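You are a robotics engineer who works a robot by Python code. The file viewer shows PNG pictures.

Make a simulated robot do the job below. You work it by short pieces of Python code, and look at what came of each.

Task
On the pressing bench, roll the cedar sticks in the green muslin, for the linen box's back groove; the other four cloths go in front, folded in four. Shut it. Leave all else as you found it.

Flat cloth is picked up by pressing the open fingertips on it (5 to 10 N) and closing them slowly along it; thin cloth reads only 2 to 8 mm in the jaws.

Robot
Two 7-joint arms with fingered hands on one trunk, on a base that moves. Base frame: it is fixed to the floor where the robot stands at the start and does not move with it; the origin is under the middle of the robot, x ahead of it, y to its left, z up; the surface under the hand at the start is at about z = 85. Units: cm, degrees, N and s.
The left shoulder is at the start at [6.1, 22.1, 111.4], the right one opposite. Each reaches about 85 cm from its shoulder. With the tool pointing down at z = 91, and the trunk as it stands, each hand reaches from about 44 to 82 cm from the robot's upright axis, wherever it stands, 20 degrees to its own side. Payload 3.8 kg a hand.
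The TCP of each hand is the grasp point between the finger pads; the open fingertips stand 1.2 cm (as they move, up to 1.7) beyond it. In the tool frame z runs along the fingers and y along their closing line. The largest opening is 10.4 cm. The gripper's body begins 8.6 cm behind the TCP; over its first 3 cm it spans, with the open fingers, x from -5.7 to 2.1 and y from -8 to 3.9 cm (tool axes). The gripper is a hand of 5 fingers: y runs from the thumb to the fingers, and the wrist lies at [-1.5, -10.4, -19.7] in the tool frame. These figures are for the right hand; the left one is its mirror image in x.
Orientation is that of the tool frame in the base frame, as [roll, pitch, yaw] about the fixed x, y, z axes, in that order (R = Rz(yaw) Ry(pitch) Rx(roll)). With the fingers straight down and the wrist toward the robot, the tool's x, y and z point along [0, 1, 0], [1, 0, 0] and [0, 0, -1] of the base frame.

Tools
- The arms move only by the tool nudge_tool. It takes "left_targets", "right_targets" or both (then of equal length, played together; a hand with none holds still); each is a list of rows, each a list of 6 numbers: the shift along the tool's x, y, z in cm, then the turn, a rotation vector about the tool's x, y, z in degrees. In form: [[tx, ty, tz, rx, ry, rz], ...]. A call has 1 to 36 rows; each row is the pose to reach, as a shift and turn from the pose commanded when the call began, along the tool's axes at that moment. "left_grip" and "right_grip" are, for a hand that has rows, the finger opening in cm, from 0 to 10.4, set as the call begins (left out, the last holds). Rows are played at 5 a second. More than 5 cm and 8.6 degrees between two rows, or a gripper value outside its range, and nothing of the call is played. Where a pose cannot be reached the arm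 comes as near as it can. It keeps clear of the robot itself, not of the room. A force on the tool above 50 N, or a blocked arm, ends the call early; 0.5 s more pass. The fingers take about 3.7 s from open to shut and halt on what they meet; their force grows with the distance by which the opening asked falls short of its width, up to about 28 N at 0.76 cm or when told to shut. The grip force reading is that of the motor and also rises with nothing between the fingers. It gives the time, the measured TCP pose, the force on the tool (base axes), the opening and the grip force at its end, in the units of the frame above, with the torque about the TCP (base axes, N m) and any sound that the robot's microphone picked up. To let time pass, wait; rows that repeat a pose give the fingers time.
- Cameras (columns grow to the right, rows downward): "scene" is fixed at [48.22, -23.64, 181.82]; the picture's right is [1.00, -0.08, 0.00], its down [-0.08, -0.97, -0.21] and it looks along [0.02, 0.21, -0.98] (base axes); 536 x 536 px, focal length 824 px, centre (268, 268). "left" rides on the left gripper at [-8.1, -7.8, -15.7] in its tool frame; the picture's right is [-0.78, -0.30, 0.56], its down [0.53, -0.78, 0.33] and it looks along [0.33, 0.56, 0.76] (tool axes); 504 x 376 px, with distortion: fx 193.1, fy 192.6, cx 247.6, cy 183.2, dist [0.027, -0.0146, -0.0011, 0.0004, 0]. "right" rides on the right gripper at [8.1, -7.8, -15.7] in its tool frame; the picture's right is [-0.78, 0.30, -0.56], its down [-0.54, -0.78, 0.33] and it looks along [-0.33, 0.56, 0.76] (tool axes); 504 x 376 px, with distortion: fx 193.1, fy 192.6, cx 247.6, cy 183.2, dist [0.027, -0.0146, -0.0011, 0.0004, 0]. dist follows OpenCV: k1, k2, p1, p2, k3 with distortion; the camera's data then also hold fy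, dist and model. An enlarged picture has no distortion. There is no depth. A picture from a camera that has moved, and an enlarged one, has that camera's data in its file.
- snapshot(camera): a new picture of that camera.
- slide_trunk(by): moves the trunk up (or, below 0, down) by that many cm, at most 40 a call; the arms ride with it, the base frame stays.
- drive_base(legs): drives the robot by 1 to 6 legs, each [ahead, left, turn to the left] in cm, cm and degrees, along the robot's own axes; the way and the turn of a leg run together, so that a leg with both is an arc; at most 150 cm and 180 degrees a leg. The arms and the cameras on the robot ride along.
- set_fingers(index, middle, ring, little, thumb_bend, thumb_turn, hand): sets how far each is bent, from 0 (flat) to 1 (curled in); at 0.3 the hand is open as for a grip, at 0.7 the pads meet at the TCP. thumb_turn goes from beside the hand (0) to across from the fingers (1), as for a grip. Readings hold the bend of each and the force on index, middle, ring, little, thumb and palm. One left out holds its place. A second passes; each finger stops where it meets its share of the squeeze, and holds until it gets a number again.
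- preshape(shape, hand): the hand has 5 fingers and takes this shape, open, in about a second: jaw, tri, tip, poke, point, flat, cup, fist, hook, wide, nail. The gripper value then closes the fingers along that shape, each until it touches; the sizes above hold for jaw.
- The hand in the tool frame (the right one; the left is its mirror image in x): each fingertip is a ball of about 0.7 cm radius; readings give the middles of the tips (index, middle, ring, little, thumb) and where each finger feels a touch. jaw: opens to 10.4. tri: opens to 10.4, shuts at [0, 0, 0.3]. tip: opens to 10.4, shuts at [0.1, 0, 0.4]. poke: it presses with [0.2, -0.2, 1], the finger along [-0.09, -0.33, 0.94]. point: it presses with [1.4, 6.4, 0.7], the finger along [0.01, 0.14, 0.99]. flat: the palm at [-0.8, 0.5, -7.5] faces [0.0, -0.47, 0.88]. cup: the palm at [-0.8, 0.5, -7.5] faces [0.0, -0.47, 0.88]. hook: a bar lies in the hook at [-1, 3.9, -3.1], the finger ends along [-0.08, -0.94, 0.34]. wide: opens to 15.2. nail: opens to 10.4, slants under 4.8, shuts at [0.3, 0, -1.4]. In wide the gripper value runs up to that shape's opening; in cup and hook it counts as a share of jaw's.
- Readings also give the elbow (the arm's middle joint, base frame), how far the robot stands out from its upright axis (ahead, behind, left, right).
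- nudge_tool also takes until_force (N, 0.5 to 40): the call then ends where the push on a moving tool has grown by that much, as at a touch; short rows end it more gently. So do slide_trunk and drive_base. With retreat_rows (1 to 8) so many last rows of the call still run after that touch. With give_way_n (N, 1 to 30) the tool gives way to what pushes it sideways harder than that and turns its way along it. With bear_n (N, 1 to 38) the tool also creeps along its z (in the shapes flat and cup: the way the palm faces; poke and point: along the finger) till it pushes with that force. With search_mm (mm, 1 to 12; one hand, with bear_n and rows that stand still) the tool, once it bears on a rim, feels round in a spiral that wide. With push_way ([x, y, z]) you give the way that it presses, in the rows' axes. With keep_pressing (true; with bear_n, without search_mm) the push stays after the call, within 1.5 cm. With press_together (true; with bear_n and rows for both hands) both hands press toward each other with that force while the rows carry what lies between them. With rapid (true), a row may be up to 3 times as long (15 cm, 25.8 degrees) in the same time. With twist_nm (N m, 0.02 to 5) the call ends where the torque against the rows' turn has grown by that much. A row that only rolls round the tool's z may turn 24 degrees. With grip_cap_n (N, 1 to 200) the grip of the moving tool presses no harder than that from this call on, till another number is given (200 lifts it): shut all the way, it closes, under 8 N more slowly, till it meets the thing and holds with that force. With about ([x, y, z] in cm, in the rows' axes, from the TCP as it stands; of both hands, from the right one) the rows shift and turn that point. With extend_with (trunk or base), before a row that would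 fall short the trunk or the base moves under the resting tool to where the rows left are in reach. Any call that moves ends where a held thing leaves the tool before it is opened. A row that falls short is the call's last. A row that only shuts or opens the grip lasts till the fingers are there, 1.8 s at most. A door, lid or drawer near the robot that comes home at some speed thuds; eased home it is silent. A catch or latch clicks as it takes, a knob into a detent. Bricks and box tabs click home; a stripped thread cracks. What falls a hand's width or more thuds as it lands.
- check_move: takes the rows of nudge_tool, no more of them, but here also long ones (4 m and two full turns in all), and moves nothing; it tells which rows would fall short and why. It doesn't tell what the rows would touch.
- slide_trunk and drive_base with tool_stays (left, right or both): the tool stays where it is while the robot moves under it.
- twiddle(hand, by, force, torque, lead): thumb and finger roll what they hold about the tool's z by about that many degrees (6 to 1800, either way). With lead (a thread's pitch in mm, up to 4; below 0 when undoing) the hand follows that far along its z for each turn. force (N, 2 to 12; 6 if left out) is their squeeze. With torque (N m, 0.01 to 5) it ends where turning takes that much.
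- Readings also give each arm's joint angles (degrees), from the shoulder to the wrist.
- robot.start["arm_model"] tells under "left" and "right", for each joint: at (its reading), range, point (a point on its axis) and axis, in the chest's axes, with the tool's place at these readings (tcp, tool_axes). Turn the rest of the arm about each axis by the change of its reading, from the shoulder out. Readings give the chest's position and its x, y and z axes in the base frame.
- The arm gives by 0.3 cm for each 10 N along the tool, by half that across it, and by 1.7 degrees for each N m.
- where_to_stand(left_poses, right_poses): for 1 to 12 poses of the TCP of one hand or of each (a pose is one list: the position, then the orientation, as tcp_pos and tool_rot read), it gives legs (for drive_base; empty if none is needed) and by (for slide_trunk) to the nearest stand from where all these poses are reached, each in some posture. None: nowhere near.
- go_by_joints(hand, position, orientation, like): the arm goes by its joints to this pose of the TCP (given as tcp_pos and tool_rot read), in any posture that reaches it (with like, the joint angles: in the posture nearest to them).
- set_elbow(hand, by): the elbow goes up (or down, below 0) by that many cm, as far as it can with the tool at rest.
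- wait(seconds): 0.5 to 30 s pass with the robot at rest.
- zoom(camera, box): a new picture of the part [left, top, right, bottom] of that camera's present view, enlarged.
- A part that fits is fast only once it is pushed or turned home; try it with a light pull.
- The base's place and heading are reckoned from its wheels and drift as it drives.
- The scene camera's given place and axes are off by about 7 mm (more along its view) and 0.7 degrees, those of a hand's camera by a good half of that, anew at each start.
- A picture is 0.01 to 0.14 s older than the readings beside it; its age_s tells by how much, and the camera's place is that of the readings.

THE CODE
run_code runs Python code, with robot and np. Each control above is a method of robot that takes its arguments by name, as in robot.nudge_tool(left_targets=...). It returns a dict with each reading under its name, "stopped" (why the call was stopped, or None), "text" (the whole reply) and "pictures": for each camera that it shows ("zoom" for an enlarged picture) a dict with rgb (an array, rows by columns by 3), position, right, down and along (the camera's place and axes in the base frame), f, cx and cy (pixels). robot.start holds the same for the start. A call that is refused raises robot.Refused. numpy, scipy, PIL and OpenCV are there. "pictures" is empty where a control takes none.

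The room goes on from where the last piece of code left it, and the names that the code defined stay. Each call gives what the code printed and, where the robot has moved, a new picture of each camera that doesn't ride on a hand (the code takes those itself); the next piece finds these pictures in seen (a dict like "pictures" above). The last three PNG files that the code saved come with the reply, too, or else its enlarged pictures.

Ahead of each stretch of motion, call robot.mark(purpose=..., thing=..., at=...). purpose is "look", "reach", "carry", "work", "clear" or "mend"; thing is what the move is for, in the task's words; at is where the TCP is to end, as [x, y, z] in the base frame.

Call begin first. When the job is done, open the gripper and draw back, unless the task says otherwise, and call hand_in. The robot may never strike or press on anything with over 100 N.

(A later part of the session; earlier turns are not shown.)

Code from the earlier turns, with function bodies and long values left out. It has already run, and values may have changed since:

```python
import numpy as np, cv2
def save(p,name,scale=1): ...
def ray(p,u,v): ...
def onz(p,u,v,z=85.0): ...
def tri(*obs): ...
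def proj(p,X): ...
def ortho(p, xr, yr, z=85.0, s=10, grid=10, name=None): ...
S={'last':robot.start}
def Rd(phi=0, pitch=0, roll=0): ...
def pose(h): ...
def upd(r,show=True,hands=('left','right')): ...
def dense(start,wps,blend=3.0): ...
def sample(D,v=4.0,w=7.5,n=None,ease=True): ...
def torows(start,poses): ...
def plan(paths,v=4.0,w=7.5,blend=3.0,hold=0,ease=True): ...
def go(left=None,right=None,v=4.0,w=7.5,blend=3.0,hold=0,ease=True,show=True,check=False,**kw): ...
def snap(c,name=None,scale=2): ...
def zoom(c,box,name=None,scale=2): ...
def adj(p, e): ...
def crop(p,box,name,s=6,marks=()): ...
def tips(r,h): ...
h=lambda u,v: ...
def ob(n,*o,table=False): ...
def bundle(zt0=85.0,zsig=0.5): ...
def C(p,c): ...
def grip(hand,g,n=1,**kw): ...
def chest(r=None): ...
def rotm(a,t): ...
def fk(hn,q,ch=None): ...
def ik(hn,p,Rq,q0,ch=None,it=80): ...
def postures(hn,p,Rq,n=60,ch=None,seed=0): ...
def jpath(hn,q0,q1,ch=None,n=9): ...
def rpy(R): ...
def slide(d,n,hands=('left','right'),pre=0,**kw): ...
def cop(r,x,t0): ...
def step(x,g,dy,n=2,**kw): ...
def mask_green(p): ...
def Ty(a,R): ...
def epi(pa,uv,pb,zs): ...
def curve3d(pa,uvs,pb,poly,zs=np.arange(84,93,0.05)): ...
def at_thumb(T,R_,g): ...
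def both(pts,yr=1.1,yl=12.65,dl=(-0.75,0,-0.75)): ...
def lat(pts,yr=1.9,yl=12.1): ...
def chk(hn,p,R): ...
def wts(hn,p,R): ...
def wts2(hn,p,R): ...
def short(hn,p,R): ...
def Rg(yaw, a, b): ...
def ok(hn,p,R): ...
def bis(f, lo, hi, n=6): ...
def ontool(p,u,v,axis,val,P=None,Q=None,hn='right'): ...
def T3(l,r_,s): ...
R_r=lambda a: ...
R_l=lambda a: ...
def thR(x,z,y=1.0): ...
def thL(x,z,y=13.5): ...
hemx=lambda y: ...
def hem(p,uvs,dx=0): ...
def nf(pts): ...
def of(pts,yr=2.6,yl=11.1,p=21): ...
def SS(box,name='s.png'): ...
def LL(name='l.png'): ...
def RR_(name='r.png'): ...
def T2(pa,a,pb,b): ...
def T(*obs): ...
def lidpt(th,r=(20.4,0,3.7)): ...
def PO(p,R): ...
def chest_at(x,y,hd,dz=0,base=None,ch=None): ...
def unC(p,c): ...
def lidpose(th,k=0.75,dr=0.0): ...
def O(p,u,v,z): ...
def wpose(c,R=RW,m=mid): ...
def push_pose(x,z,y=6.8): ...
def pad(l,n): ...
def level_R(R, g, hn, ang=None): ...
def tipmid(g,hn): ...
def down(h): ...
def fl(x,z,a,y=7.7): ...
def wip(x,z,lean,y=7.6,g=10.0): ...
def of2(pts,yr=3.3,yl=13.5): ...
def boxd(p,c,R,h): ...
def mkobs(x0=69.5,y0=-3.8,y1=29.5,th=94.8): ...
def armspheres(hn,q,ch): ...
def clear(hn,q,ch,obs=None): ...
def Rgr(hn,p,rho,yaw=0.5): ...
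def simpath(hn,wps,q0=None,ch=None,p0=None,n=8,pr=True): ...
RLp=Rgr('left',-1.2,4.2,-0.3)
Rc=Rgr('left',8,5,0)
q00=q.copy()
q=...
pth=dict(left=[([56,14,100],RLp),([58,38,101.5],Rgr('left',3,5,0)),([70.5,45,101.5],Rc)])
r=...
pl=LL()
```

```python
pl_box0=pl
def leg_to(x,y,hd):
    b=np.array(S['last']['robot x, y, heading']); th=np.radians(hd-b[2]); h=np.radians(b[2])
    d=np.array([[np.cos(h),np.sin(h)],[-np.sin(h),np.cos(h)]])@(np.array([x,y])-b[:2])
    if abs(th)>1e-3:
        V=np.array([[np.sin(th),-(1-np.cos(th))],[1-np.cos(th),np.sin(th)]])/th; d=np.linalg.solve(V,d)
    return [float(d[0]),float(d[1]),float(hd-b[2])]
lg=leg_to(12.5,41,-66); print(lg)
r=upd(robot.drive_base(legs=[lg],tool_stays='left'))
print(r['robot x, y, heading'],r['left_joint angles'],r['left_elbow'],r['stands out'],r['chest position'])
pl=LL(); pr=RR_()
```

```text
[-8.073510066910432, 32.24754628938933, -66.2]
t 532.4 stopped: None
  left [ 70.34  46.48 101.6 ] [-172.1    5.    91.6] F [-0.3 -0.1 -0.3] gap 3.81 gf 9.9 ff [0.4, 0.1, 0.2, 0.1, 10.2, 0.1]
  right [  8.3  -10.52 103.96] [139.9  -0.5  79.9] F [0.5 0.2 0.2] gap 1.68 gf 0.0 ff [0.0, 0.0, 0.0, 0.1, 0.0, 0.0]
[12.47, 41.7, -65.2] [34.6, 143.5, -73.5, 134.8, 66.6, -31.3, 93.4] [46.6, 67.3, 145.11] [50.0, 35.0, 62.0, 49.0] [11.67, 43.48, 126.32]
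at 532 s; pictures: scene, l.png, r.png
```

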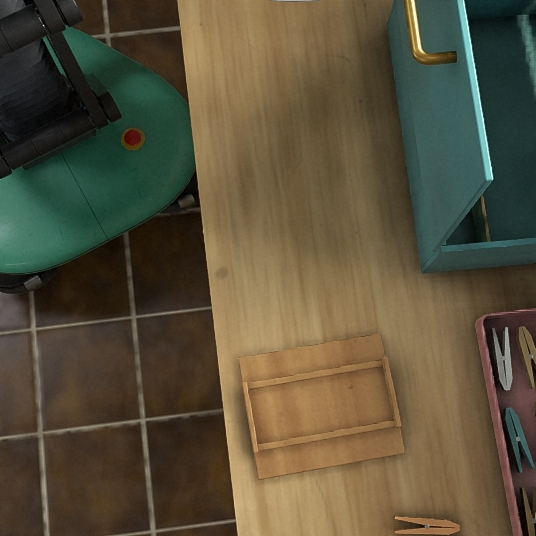

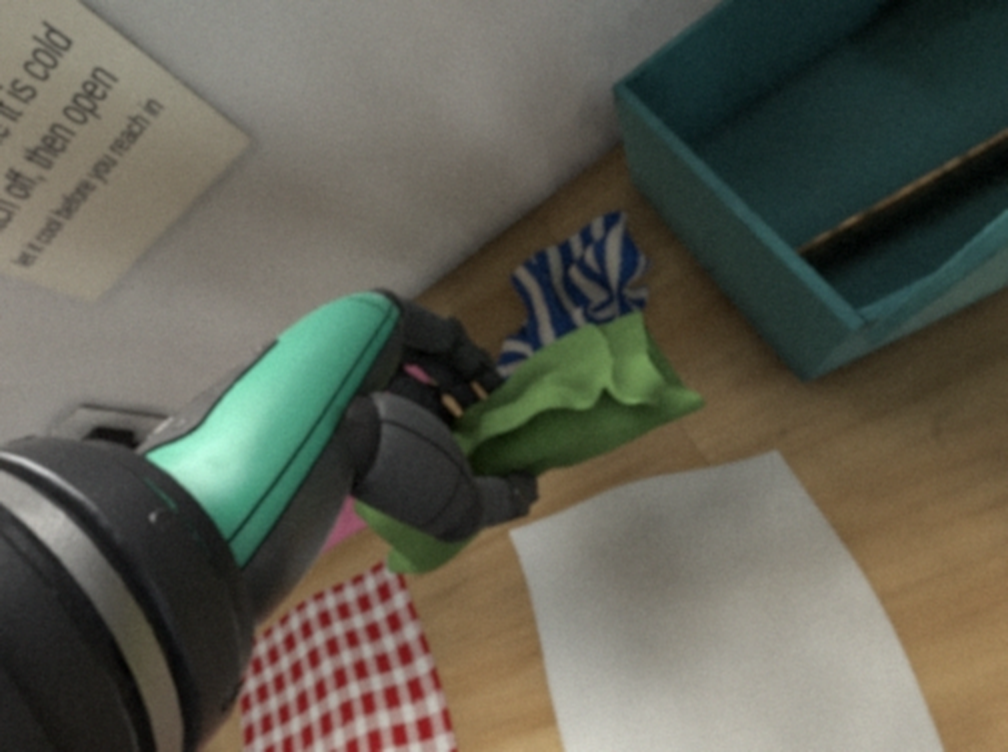

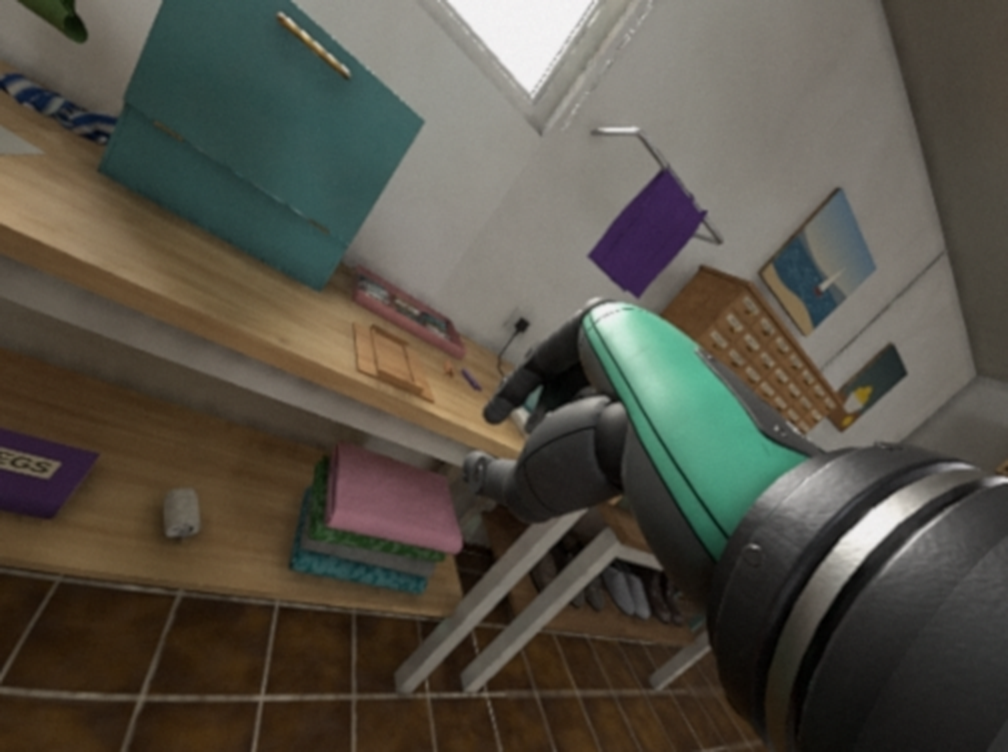

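```python
pl_box1=pl
for nm,a,b,z in (('nl bottom',(795,378),(808,378),84.9),('fl top',(607,87),(617,87),95.45),('white nr',(766,451),(777,451),84.9),('white fr',(503,528),(511,530),84.9),('nl top',(848,330),(862,330),95.45)):
    print(nm,O(pl_box0,*a,z),O(pl_box1,*b,z))
zb1=C(zoom('left',[290,0,504,200],'l.png'),'left')
ch=chest()
way=[([79,41,102],Rgr('left',10,6,0.5)),([81,18,102],Rgr('left',14,8,0.5)),([76,16,97],Rgr('left',26,10,0.5)),([74,15.6,92.8],Rgr('left',31,10,0.5))]
q=simpath('left',way)
r=go(left=way,check=True)
```

```text
nl bottom [69.02 28.43 84.9 ] [68.93 29.22 84.9 ]
fl top [92.71 28.9  95.45] [92.32 30.15 95.45]
white nr [65.32 32.86 84.9 ] [65.27 33.66 84.9 ]
white fr [67.83 54.4  84.9 ] [67.33 55.13 84.9 ]
nl top [68.75 28.37 95.45] [68.72 29.36 95.45]
[ 79  41 102] [ 28. 128. -60. 113.  84. -37.  78.] 0.0 [ 53.  65. 141.] (5.4, 'cam', 'lid')
[ 81  18 102] [ 36.  64. -19.  84.  47. -89.  70.] 0.01 [ 61.  51. 116.] (1.4, 'fore', 'lid')
[76 16 97] [ 33.  59. -18.  82.  53. -89.  72.] 0.01 [ 60.  50. 114.] (0.2, 'fore', 'lid')
[74.  15.6 92.8] [ 31.  56. -18.  79.  55. -87.  72.] 0.0 [ 59.  49. 112.] (-0.4, 'fore', 'lid')
13 rows: every row is in reach
left fingertips at the last pose, as now bent (base frame): [[76.1, 15.0, 91.2], [75.8, 16.6, 91.0], [75.6, 18.4, 91.1], [76.0, 20.1, 92.1], [71.4, 15.4, 94.0]]
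at 532 s; pictures: scene, l.png
```

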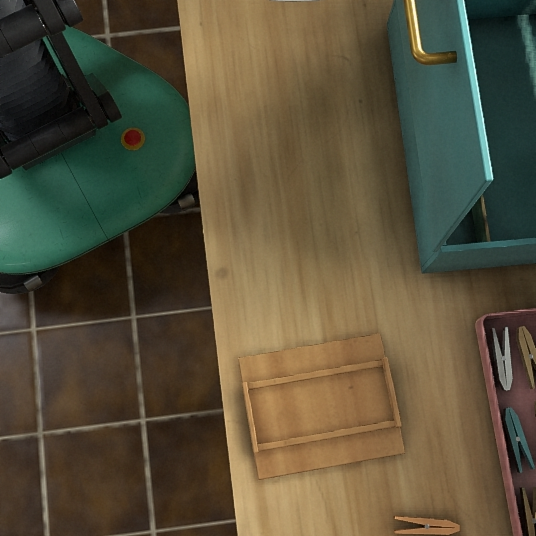

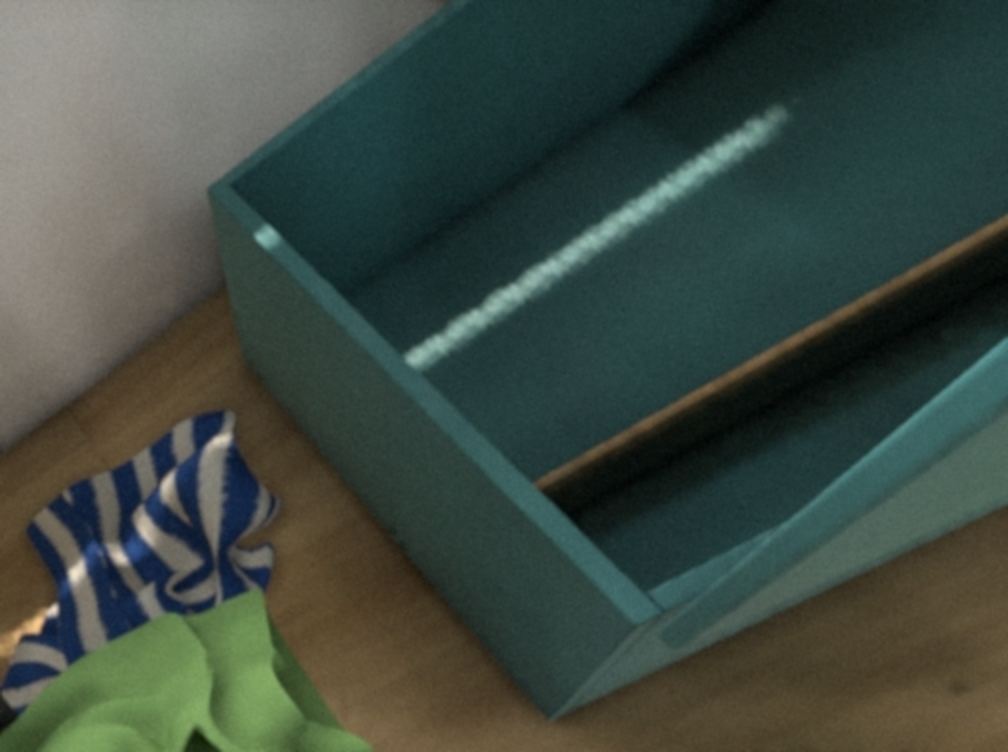

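```python
YB=1.8
r=go(left=[([79,43,102],Rgr('left',10,6,YB)),([81,28,102],Rgr('left',15,7,YB))],v=3.0,blend=6)
print(r['left_joint angles'],r['left_elbow'],clear('left',np.array(r['left_joint angles']),chest()))
pl=LL()
```

```text
t 534.9 stopped: None
  left [ 80.97  28.02 102.03] [-165.     6.6   93.7] F [-0.4 -0.6 -0.3] gap 3.81 gf 9.7 ff [0.3, 0.1, 0.2, 0.0, 10.2, 0.0]
  >> left joints allow a turn about the tool's z of: [130.0, -100.0]
[16.6, 100.4, -27.1, 96.2, 78.4, -64.2, 78.5] [60.3, 59.91, 130.71] (3.5, 'wrist', 'lid')
at 535 s; pictures: scene, l.png
```

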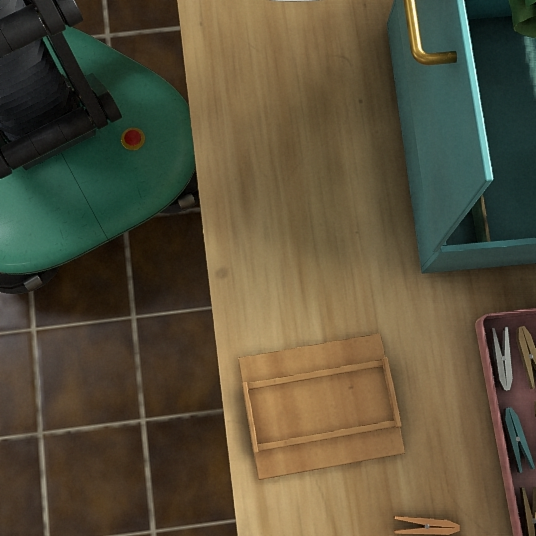

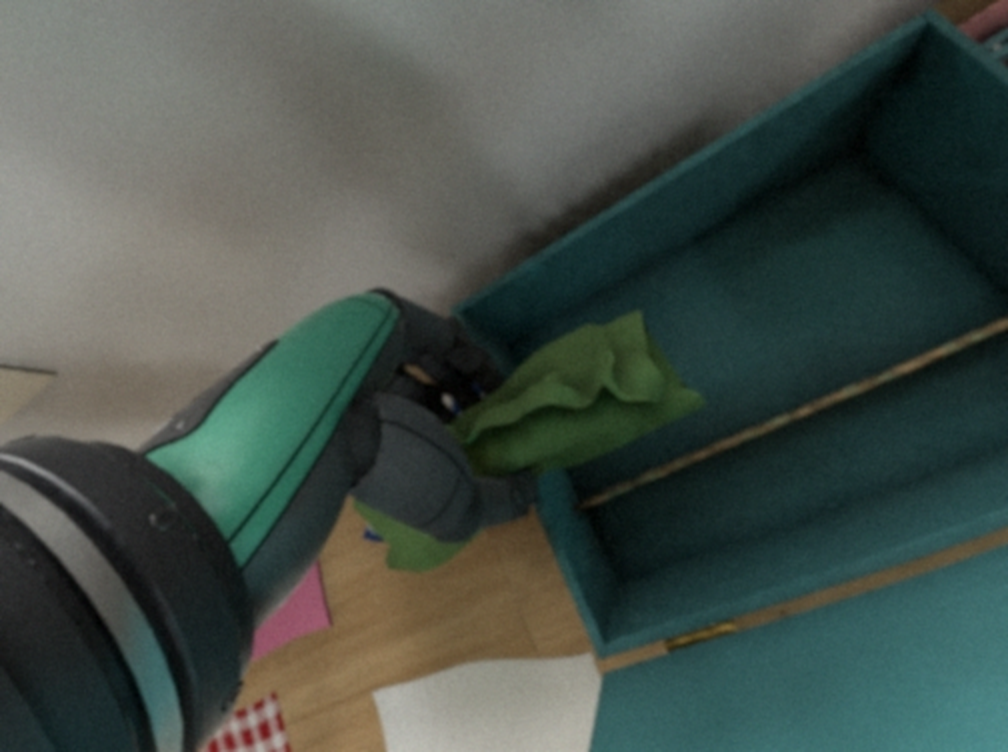

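```python
pl_box2=pl
print('fl',T((pl_box1,617,87),(pl,452,311)),'nl',T((pl_box1,862,330),(pl,598,657)),'div left',T((pl_box1,800,255),(pl,580,505)))
for uv in ((582,504),(700,456),(800,414),(900,371),(1000,326)): print('div',O(pl,*uv,89.6))
for uv in ((610,642),(720,606),(850,562),(1000,510)): print('near wall inner top',O(pl,*uv,95.3))
for uv in ((598,657),(720,618),(850,576),(1000,527)): print('near wall outer top',O(pl,*uv,95.3))
print('far right top',O(pl,930,12,95.3),'floor nl',O(pl,622,582,85.4))
im=ortho(pl,(60,97),(-6,40),z=89.6,s=20,grid=2,name='o.png')
```

```text
fl (array([92.28, 30.15, 95.46]), [0.02, 0.02]) nl (array([68.77, 29.59, 95.78]), [0.13, 0.13]) div left (array([75.54, 27.67, 91.67]), [0.62, 0.62])
div [75.93 28.29 89.6 ]
div [76.03 19.4  89.6 ]
div [76.18 12.9  89.6 ]
div [76.34  7.1  89.6 ]
div [76.5  1.7 89.6]
near wall inner top [69.21 28.83 95.3 ]
near wall inner top [69.38 22.66 95.3 ]
near wall inner top [69.6  16.37 95.3 ]
near wall inner top [69.72 10.04 95.3 ]
near wall outer top [68.69 29.81 95.3 ]
near wall outer top [68.88 22.93 95.3 ]
near wall outer top [69.06 16.69 95.3 ]
near wall outer top [69.1  10.43 95.3 ]
far right top [93.22 -2.42 95.3 ] floor nl [69.31 28.81 85.4 ]
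at 535 s; pictures: o.png
```

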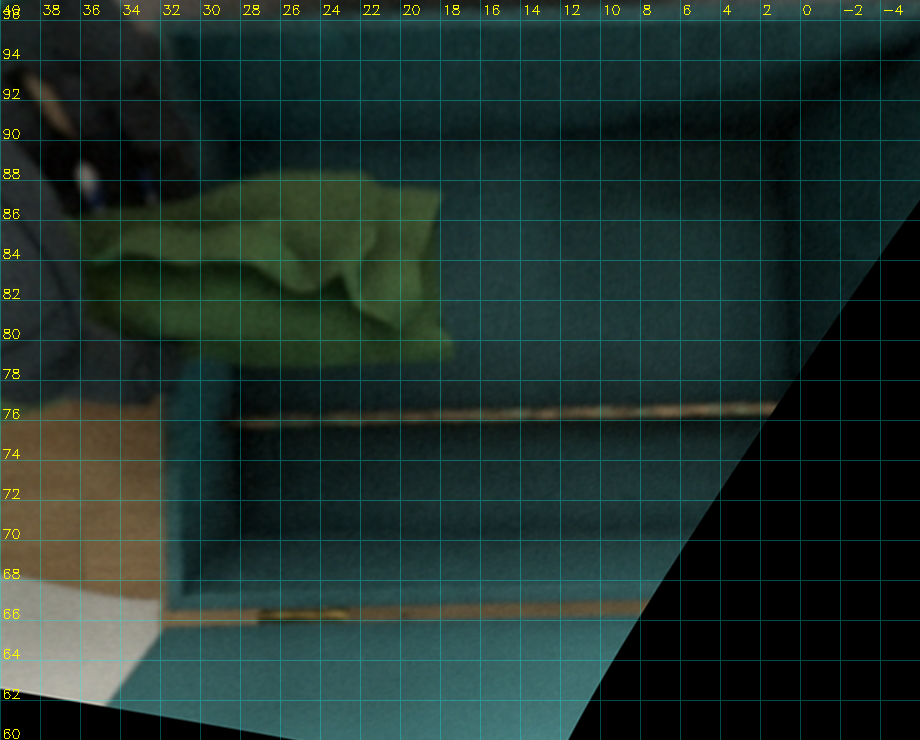

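```python
YB=1.4
OBSB=mkobs(68.9,-3.4,29.6)
r=go(left=[([80,17.5,101.5],Rgr('left',19,8,YB)),([77.5,15.5,98.5],Rgr('left',24,9,YB))],v=2.5,blend=3)
print(r['left_joint angles'],r['left_elbow'],clear('left',np.array(r['left_joint angles']),chest()))
simpath('left',[([74.3,15.4,95],Rgr('left',29,9.5,YB)),([73.5,15.4,92.5],Rgr('left',31,9.5,YB))])
pl=LL(); ps=SS([400,0,536,200],'s.png')
```

```text
t 537.1 stopped: None
  left [77.47 15.47 98.51] [-155.5    8.4   95. ] F [-0.1 -0.1  0.1] gap 3.81 gf 10.0 ff [0.3, 0.0, 0.2, 0.1, 10.1, 0.0]
  >> left joints allow a turn about the tool's z of: [110.0, -60.0]
[39.1, 59.5, -23.0, 79.0, 53.1, -89.6, 72.0] [60.62, 48.89, 115.2] (0.7, 'fore', 'lid')
[74.3 15.4 95. ] [ 34.  59. -22.  81.  56. -88.  75.] 0.0 [ 60.  50. 114.] (-0.2, 'fore', 'lid')
[73.5 15.4 92.5] [ 32.  57. -22.  79.  57. -86.  75.] 0.0 [ 60.  50. 113.] (-0.4, 'fore', 'lid')
at 537 s; pictures: scene, l.png, s.png
```

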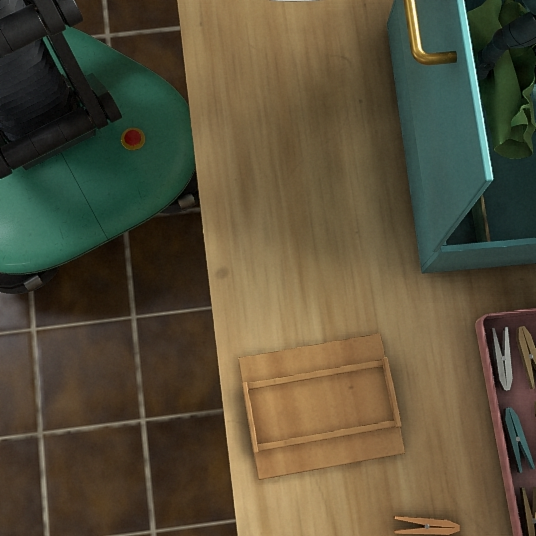

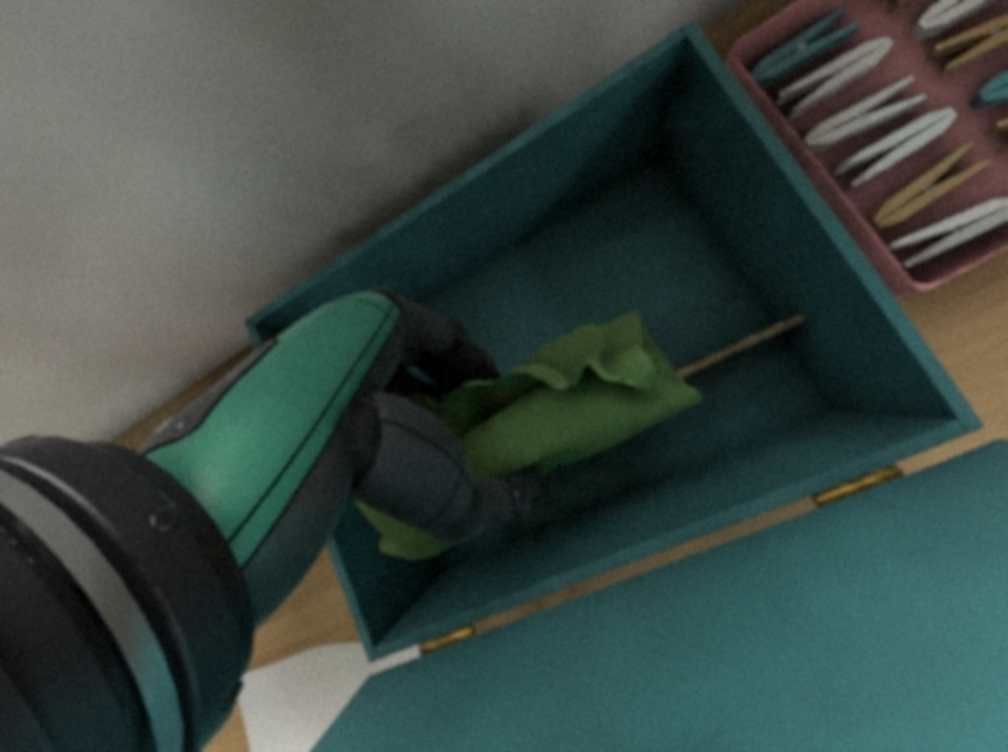

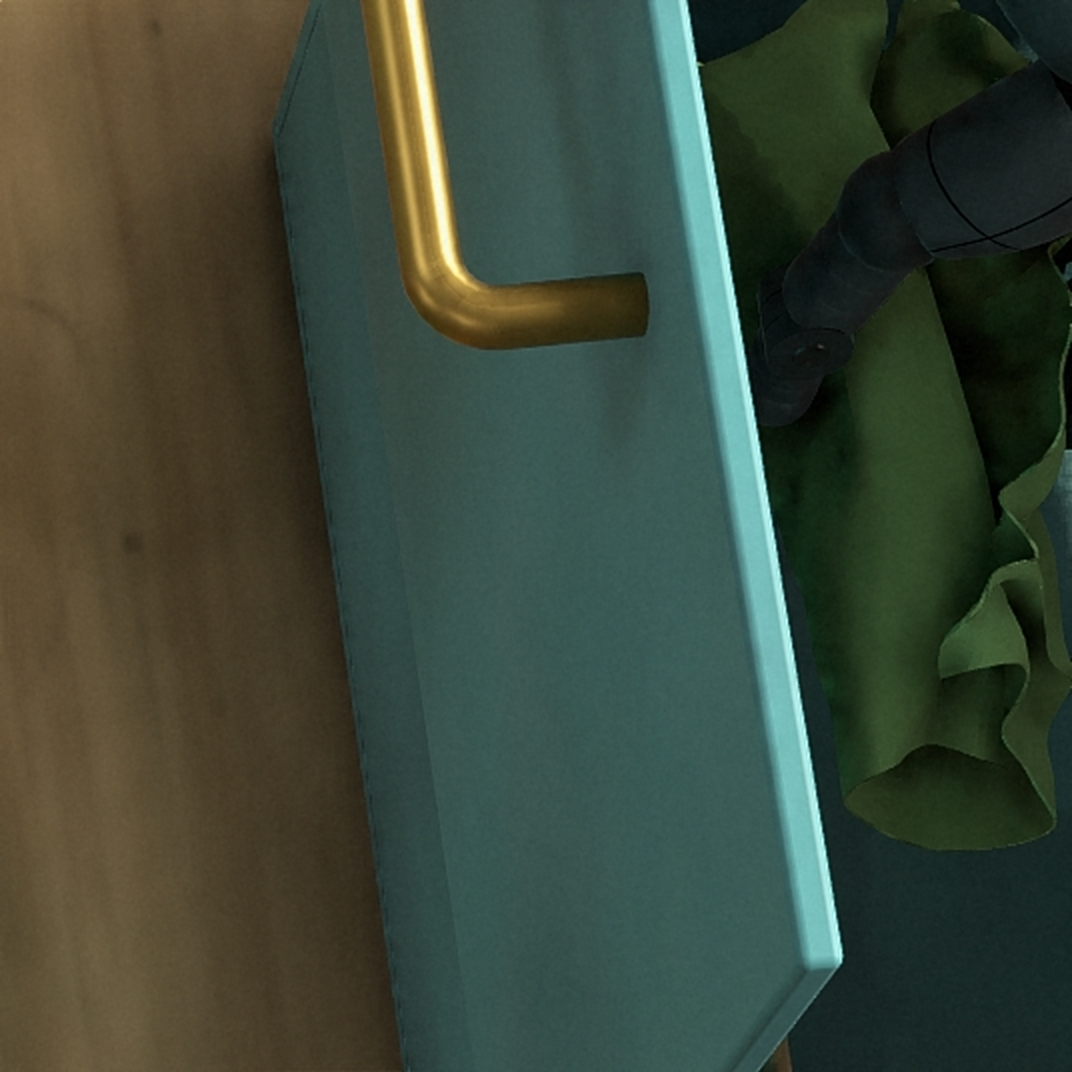

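```python
r=upd(robot.set_elbow(hand='left',by=14),True,('left',))
print(r['left_joint angles'],r['left_elbow'],clear('left',np.array(r['left_joint angles']),chest()))
for p in (28,30,32):
    simpath('left',[([73.5,15.4,92.5],Rgr('left',p,9.5,YB))])
pl=LL()
```

```text
t 539.9 stopped: None
  left [77.46 15.43 98.54] [-155.4    8.3   95.1] F [-0.2 -0.4 -0.1] gap 3.81 gf 10.2 ff [0.3, 0.1, 0.2, 0.1, 10.1, 0.0]
[112.2, 69.3, -126.4, 78.7, 89.4, -63.5, 80.9] [62.6, 48.99, 128.88] (3.1, 'wrist', 'lid')
[73.5 15.4 92.5] [ 106.   68. -128.   82.   90.  -56.   86.] 0.01 [ 63.  48. 128.] (-0.0, 'wrist', 'lid')
[73.5 15.4 92.5] [ 105.   68. -128.   80.   94.  -57.   83.] 0.01 [ 63.  48. 127.] (0.6, 'fore', 'lid')
[73.5 15.4 92.5] [ 104.   68. -127.   78.   97.  -57.   81.] 0.01 [ 63.  48. 127.] (1.0, 'fore', 'lid')
at 540 s; pictures: scene, l.png
```

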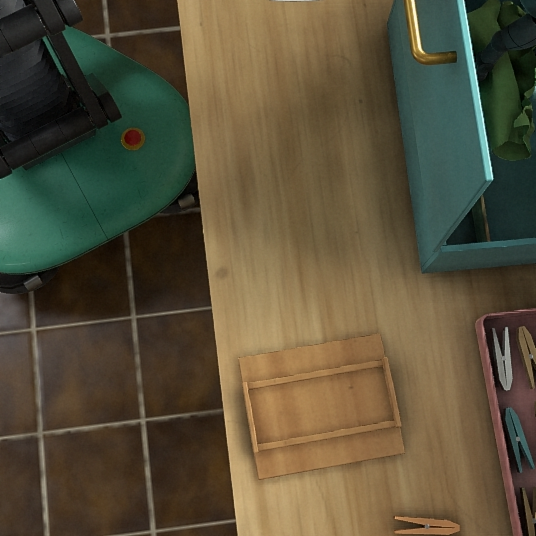

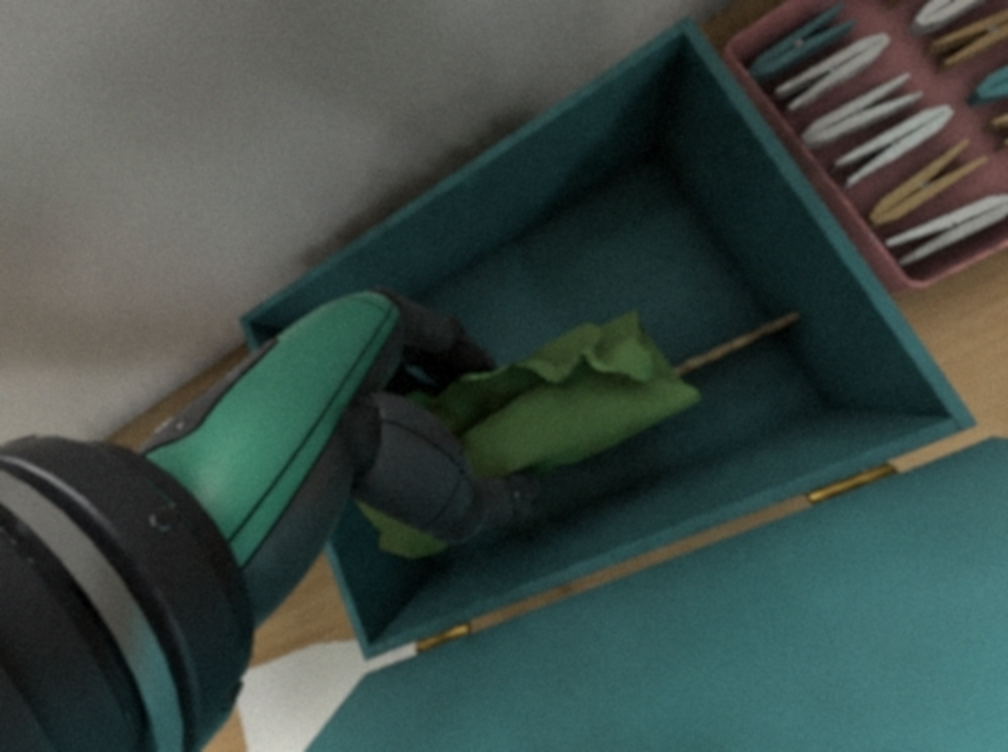

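```python
Rp=Rgr('left',31,9.5,YB)
r=go(left=[([75.2,14.9,95.6],Rgr('left',28,9.5,YB)),([73.55,14.9,93.8],Rp),([73.5,14.9,92.7],Rp)],v=1.2,w=3,blend=1,until_force=3.5)
print(r['left_joint angles'],r['left_elbow'],clear('left',np.array(r['left_joint angles']),chest())); print(tips(r,'left'),r.get('left_touch'))
pl=LL(); zb=C(zoom('left',[150,110,400,300],'z.png'),'left'); ps=SS([400,0,536,200],'s.png')
```

```text
t 543.2 stopped: None
  left [73.55 14.97 92.65] [-149.     8.2   96.1] F [ 0.  -0.5 -0.3] gap 3.81 gf 10.2 ff [0.4, 0.2, 0.2, 0.1, 10.0, 0.0]
  >> left joints allow a turn about the tool's z of: [110.0, -60.0]
[101.0, 68.2, -121.8, 79.0, 93.0, -58.5, 82.2] [62.69, 48.09, 126.7] (0.6, 'fore', 'lid')
[[75.72 14.3  91.03]
 [75.39 16.02 90.9 ]
 [75.13 17.79 91.03]
 [75.57 19.49 91.9 ]
 [71.05 14.81 93.9 ]] [None, None, None, None, [-0.12, -2.3, 0.34]]
at 543 s; pictures: scene, l.png, z.png, s.png
```

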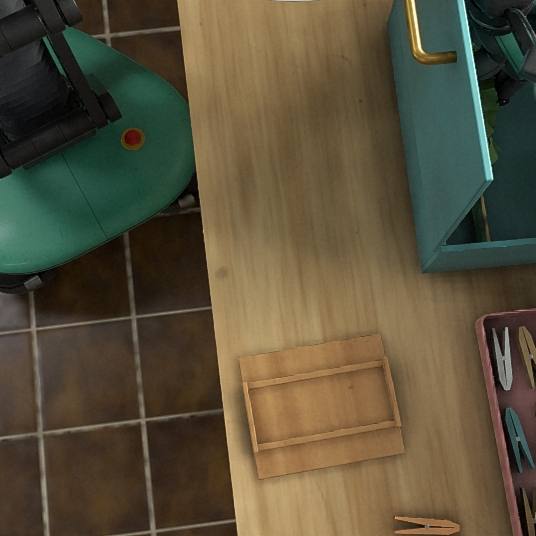

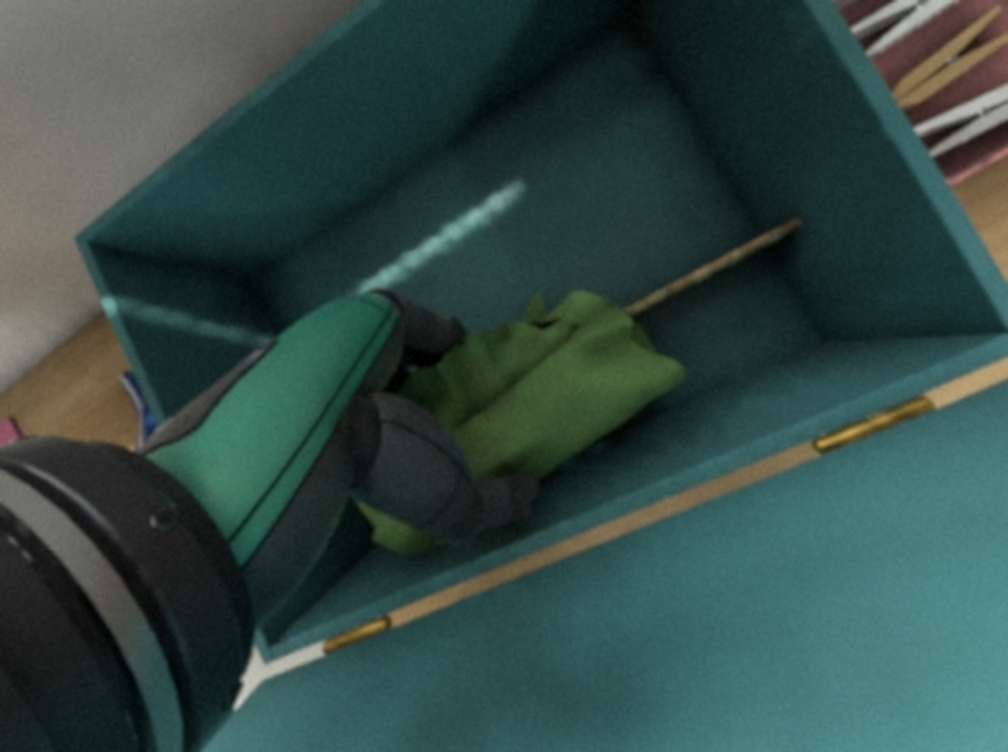

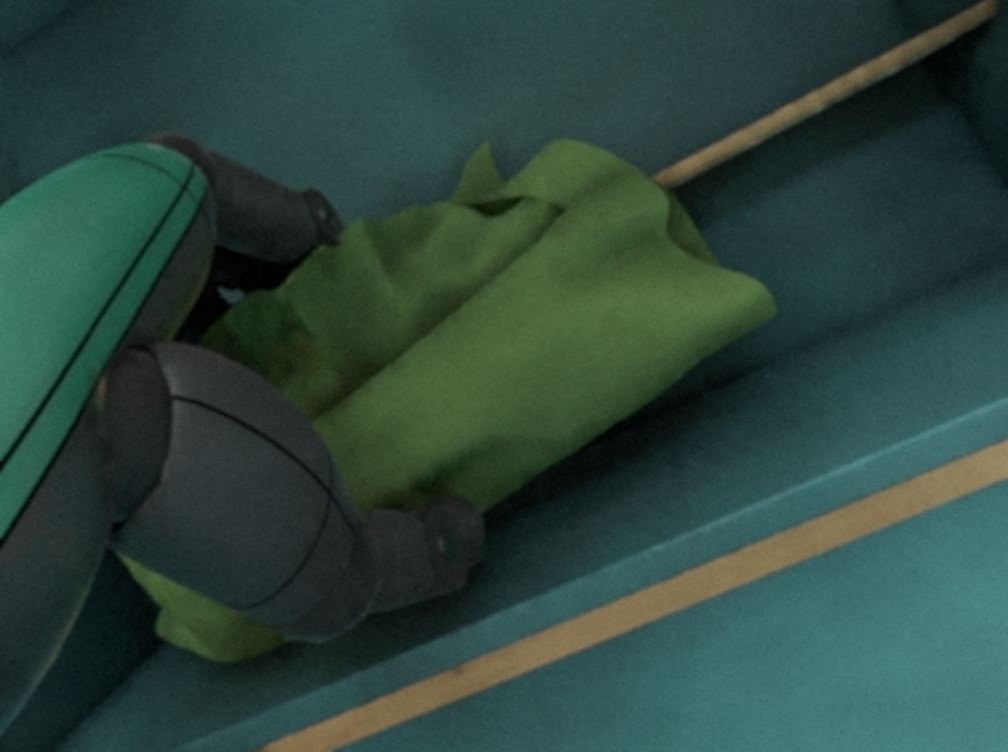

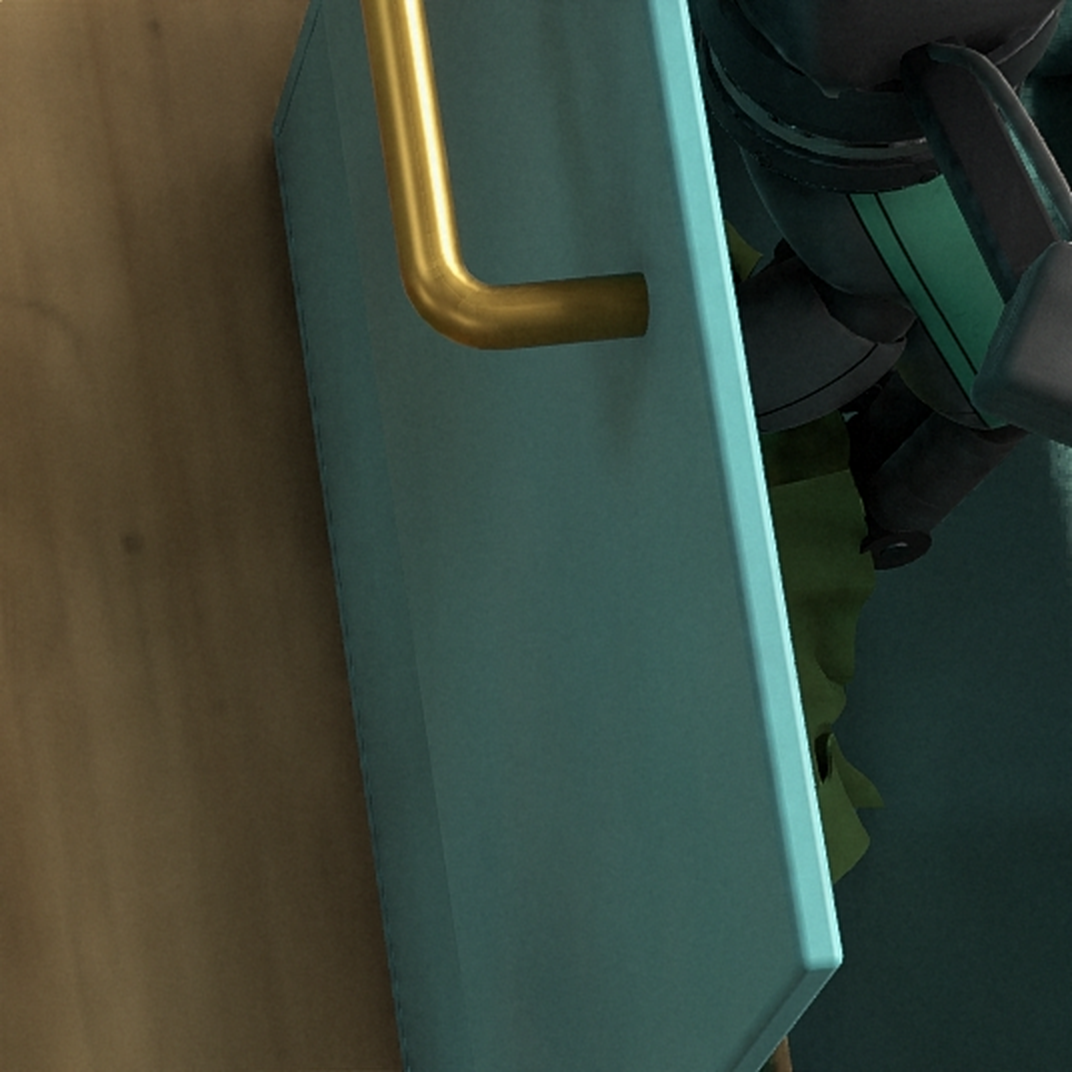

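```python
for uv,z in (((312,420),92.3),((440,325),92.5),((560,215),92.6),((490,505),93.2),((600,430),93.2),((775,310),92.5),((660,180),89.6),((990,10),89.6),((560,142),91),((485,145),90.5)): print(uv,O(zb,*uv,z))
im=ortho(zb,(66,84),(0,28),z=92.3,s=35,grid=2,name='o.png')
zc_=C(zoom('left',[220,135,350,250],'z.png'),'left')
```

```text
(312, 420) [74.74 17.34 92.3 ]
(440, 325) [75.5  13.14 92.5 ]
(560, 215) [76.58  9.36 92.6 ]
(490, 505) [71.15 13.86 93.2 ]
(600, 430) [71.73 10.76 93.2 ]
(775, 310) [72.47  6.09 92.5 ]
(660, 180) [76.37  6.57 89.6 ]
(990, 10) [76.47 -2.02 89.6 ]
(560, 142) [78.34  8.5  91.  ]
(485, 145) [79.28 10.24 90.5 ]
at 543 s; pictures: o.png, z.png
```

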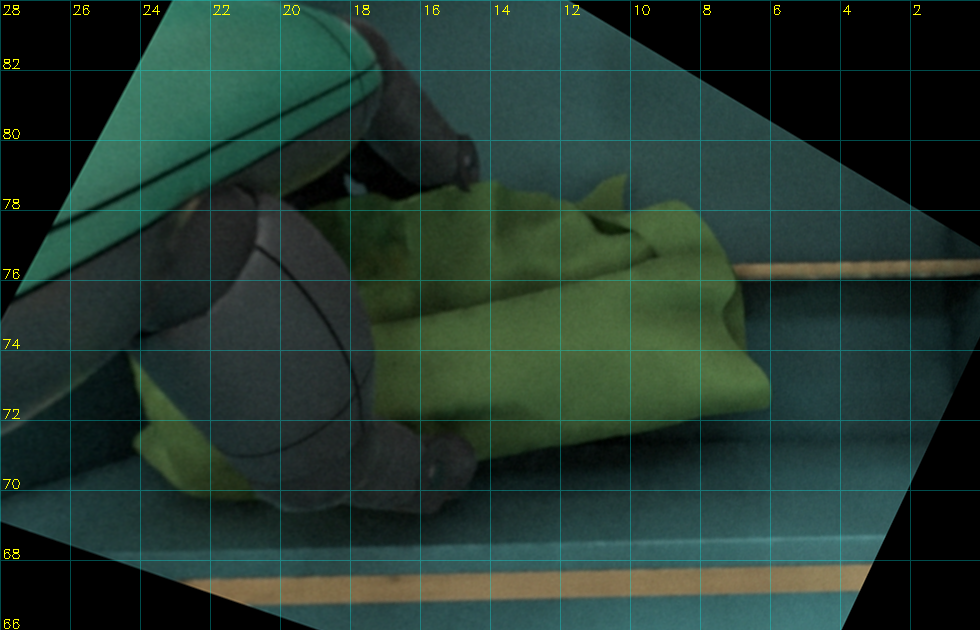

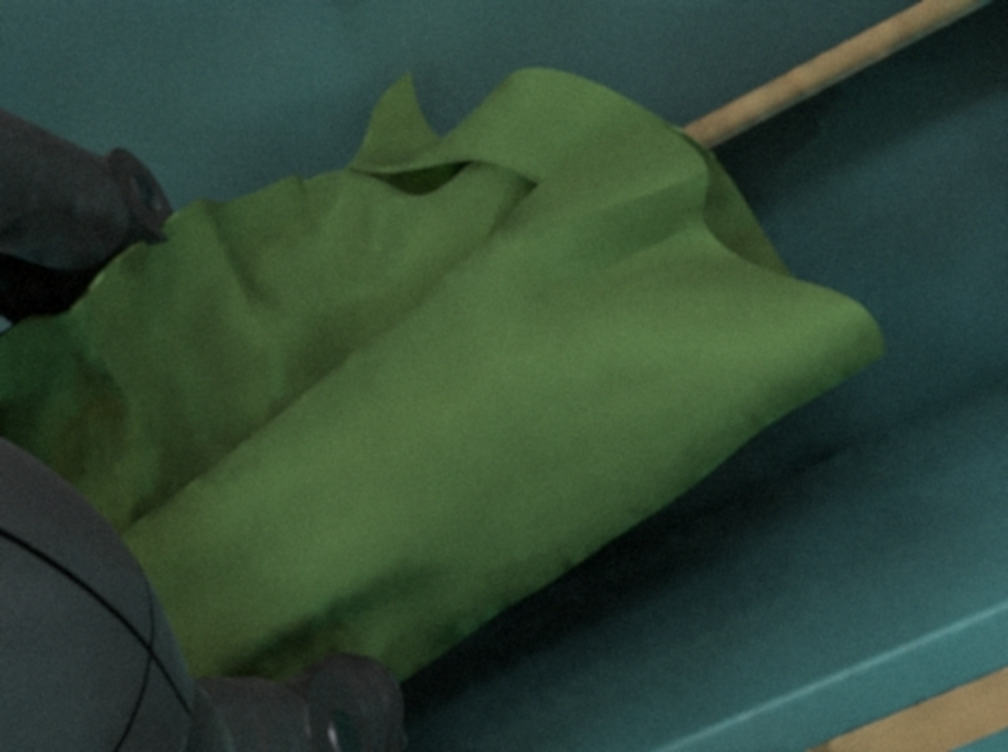

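```python
Rp=Rgr('left',30,9.0,-7.3)
simpath('left',[([73.35,14.9,92.3],Rp)])
r=go(left=[([73.35,14.9,92.3],Rp)],v=1.0,w=2,until_force=3.5)
print(r['left_joint angles'],r['left_elbow'],clear('left',np.array(r['left_joint angles']),chest())); print(tips(r,'left'),r.get('left_touch'))
zb=C(zoom('left',[150,110,400,300],'z.png'),'left'); im=ortho(zb,(66,84),(0,28),z=92.0,s=35,grid=2,name='o.png')
```

```text
[73.4 14.9 92.3] [ 100.   67. -121.   77.   94.  -58.   72.] 0.0 [ 63.  48. 127.] (0.7, 'fore', 'lid')
t 545.1 stopped: None
  left [73.34 14.92 92.27] [-149.5    7.6   87.2] F [-0.3 -0.7 -0.9] gap 3.81 gf 9.9 ff [0.3, 0.1, 0.3, 0.0, 10.0, 0.0]
  >> left joints allow a turn about the tool's z of: [100.0, -60.0]
[99.5, 67.0, -120.6, 77.0, 94.5, -58.0, 72.1] [62.69, 47.51, 126.43] (0.7, 'fore', 'lid')
[[75.4  13.94 90.66]
 [75.33 15.69 90.55]
 [75.35 17.48 90.69]
 [76.04 19.08 91.59]
 [70.84 15.14 93.5 ]] [None, None, None, None, [-0.07, -2.24, 0.28]]
at 545 s; pictures: scene, z.png, o.png
```

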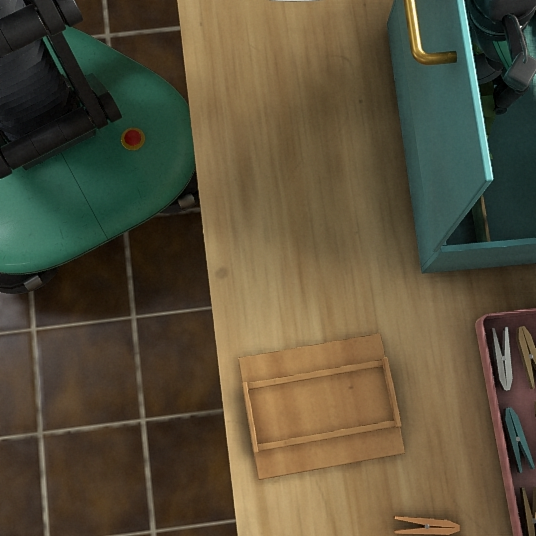

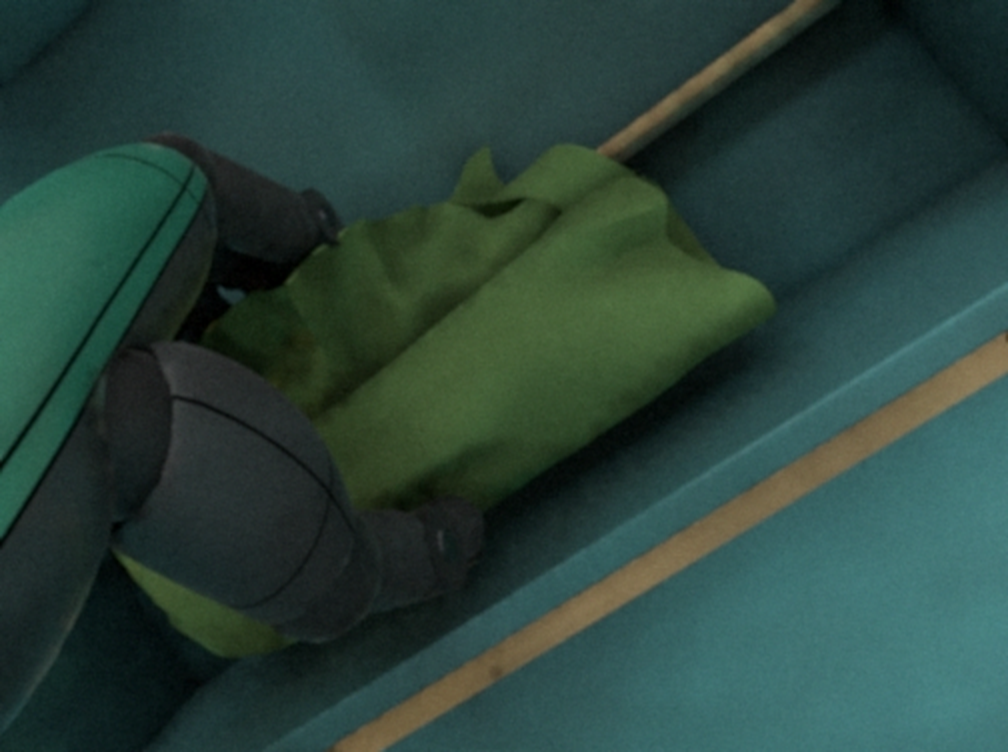

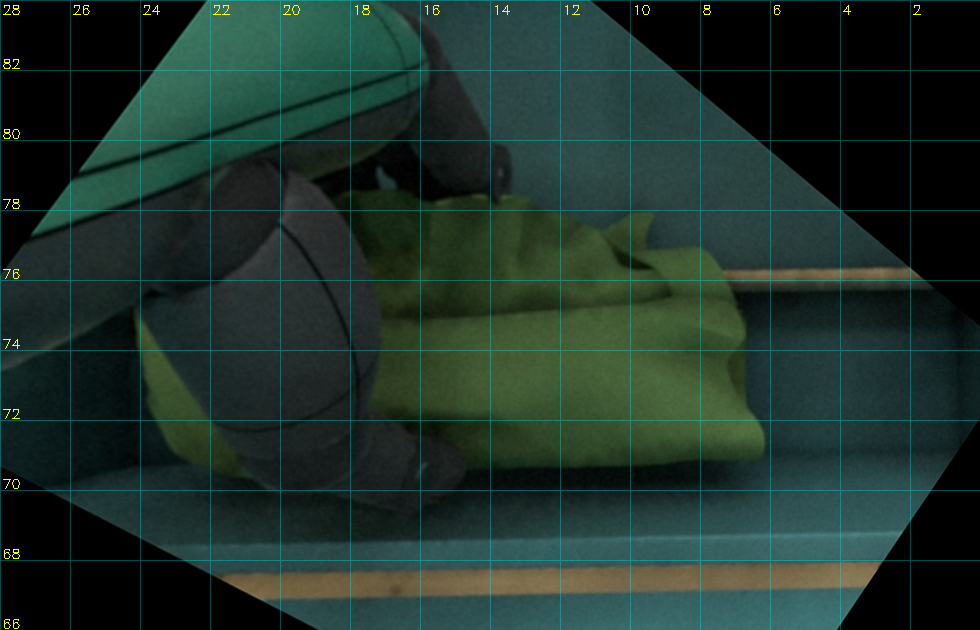

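```python
r=slide([0.25,0,0.3],3,('left',),left_grip=5.2)
r=grip('left',5.2,3)
print(tips(r,'left'),r.get('left_touch'))
pl=LL(); zb=C(zoom('left',[150,110,400,300],'z.png'),'left'); im=ortho(zb,(66,84),(0,30),z=88.0,s=33,grid=2,name='o.png')
```

```text
t 546.2 stopped: None
  left [73.66 14.92 92.59] [-149.5    7.8   87.4] F [-0.1  0.1  0.5] gap 5.24 gf 0.3 ff [0.1, 0.3, 0.1, 0.0, 0.0, 0.0]
  >> left joints allow a turn about the tool's z of: [100.0, -60.0]
   torque left [0.02, -0.01, 0.01] [None, [1.54, 3.48, 1.02], None, None, None]
t 547.1 stopped: None
  left [73.64 14.92 92.59] [-149.5    7.8   87.4] F [-0.2 -0.6  0.5] gap 5.26 gf 0.1 ff [0.0, 0.2, 0.0, 0.0, 0.0, 0.0]
  >> left joints allow a turn about the tool's z of: [100.0, -60.0]
[[76.2  13.94 90.68]
 [76.36 15.67 90.48]
 [76.6  17.29 90.53]
 [77.45 18.94 91.3 ]
 [70.48 15.31 94.03]] None
at 547 s; pictures: scene, l.png, z.png, o.png
```

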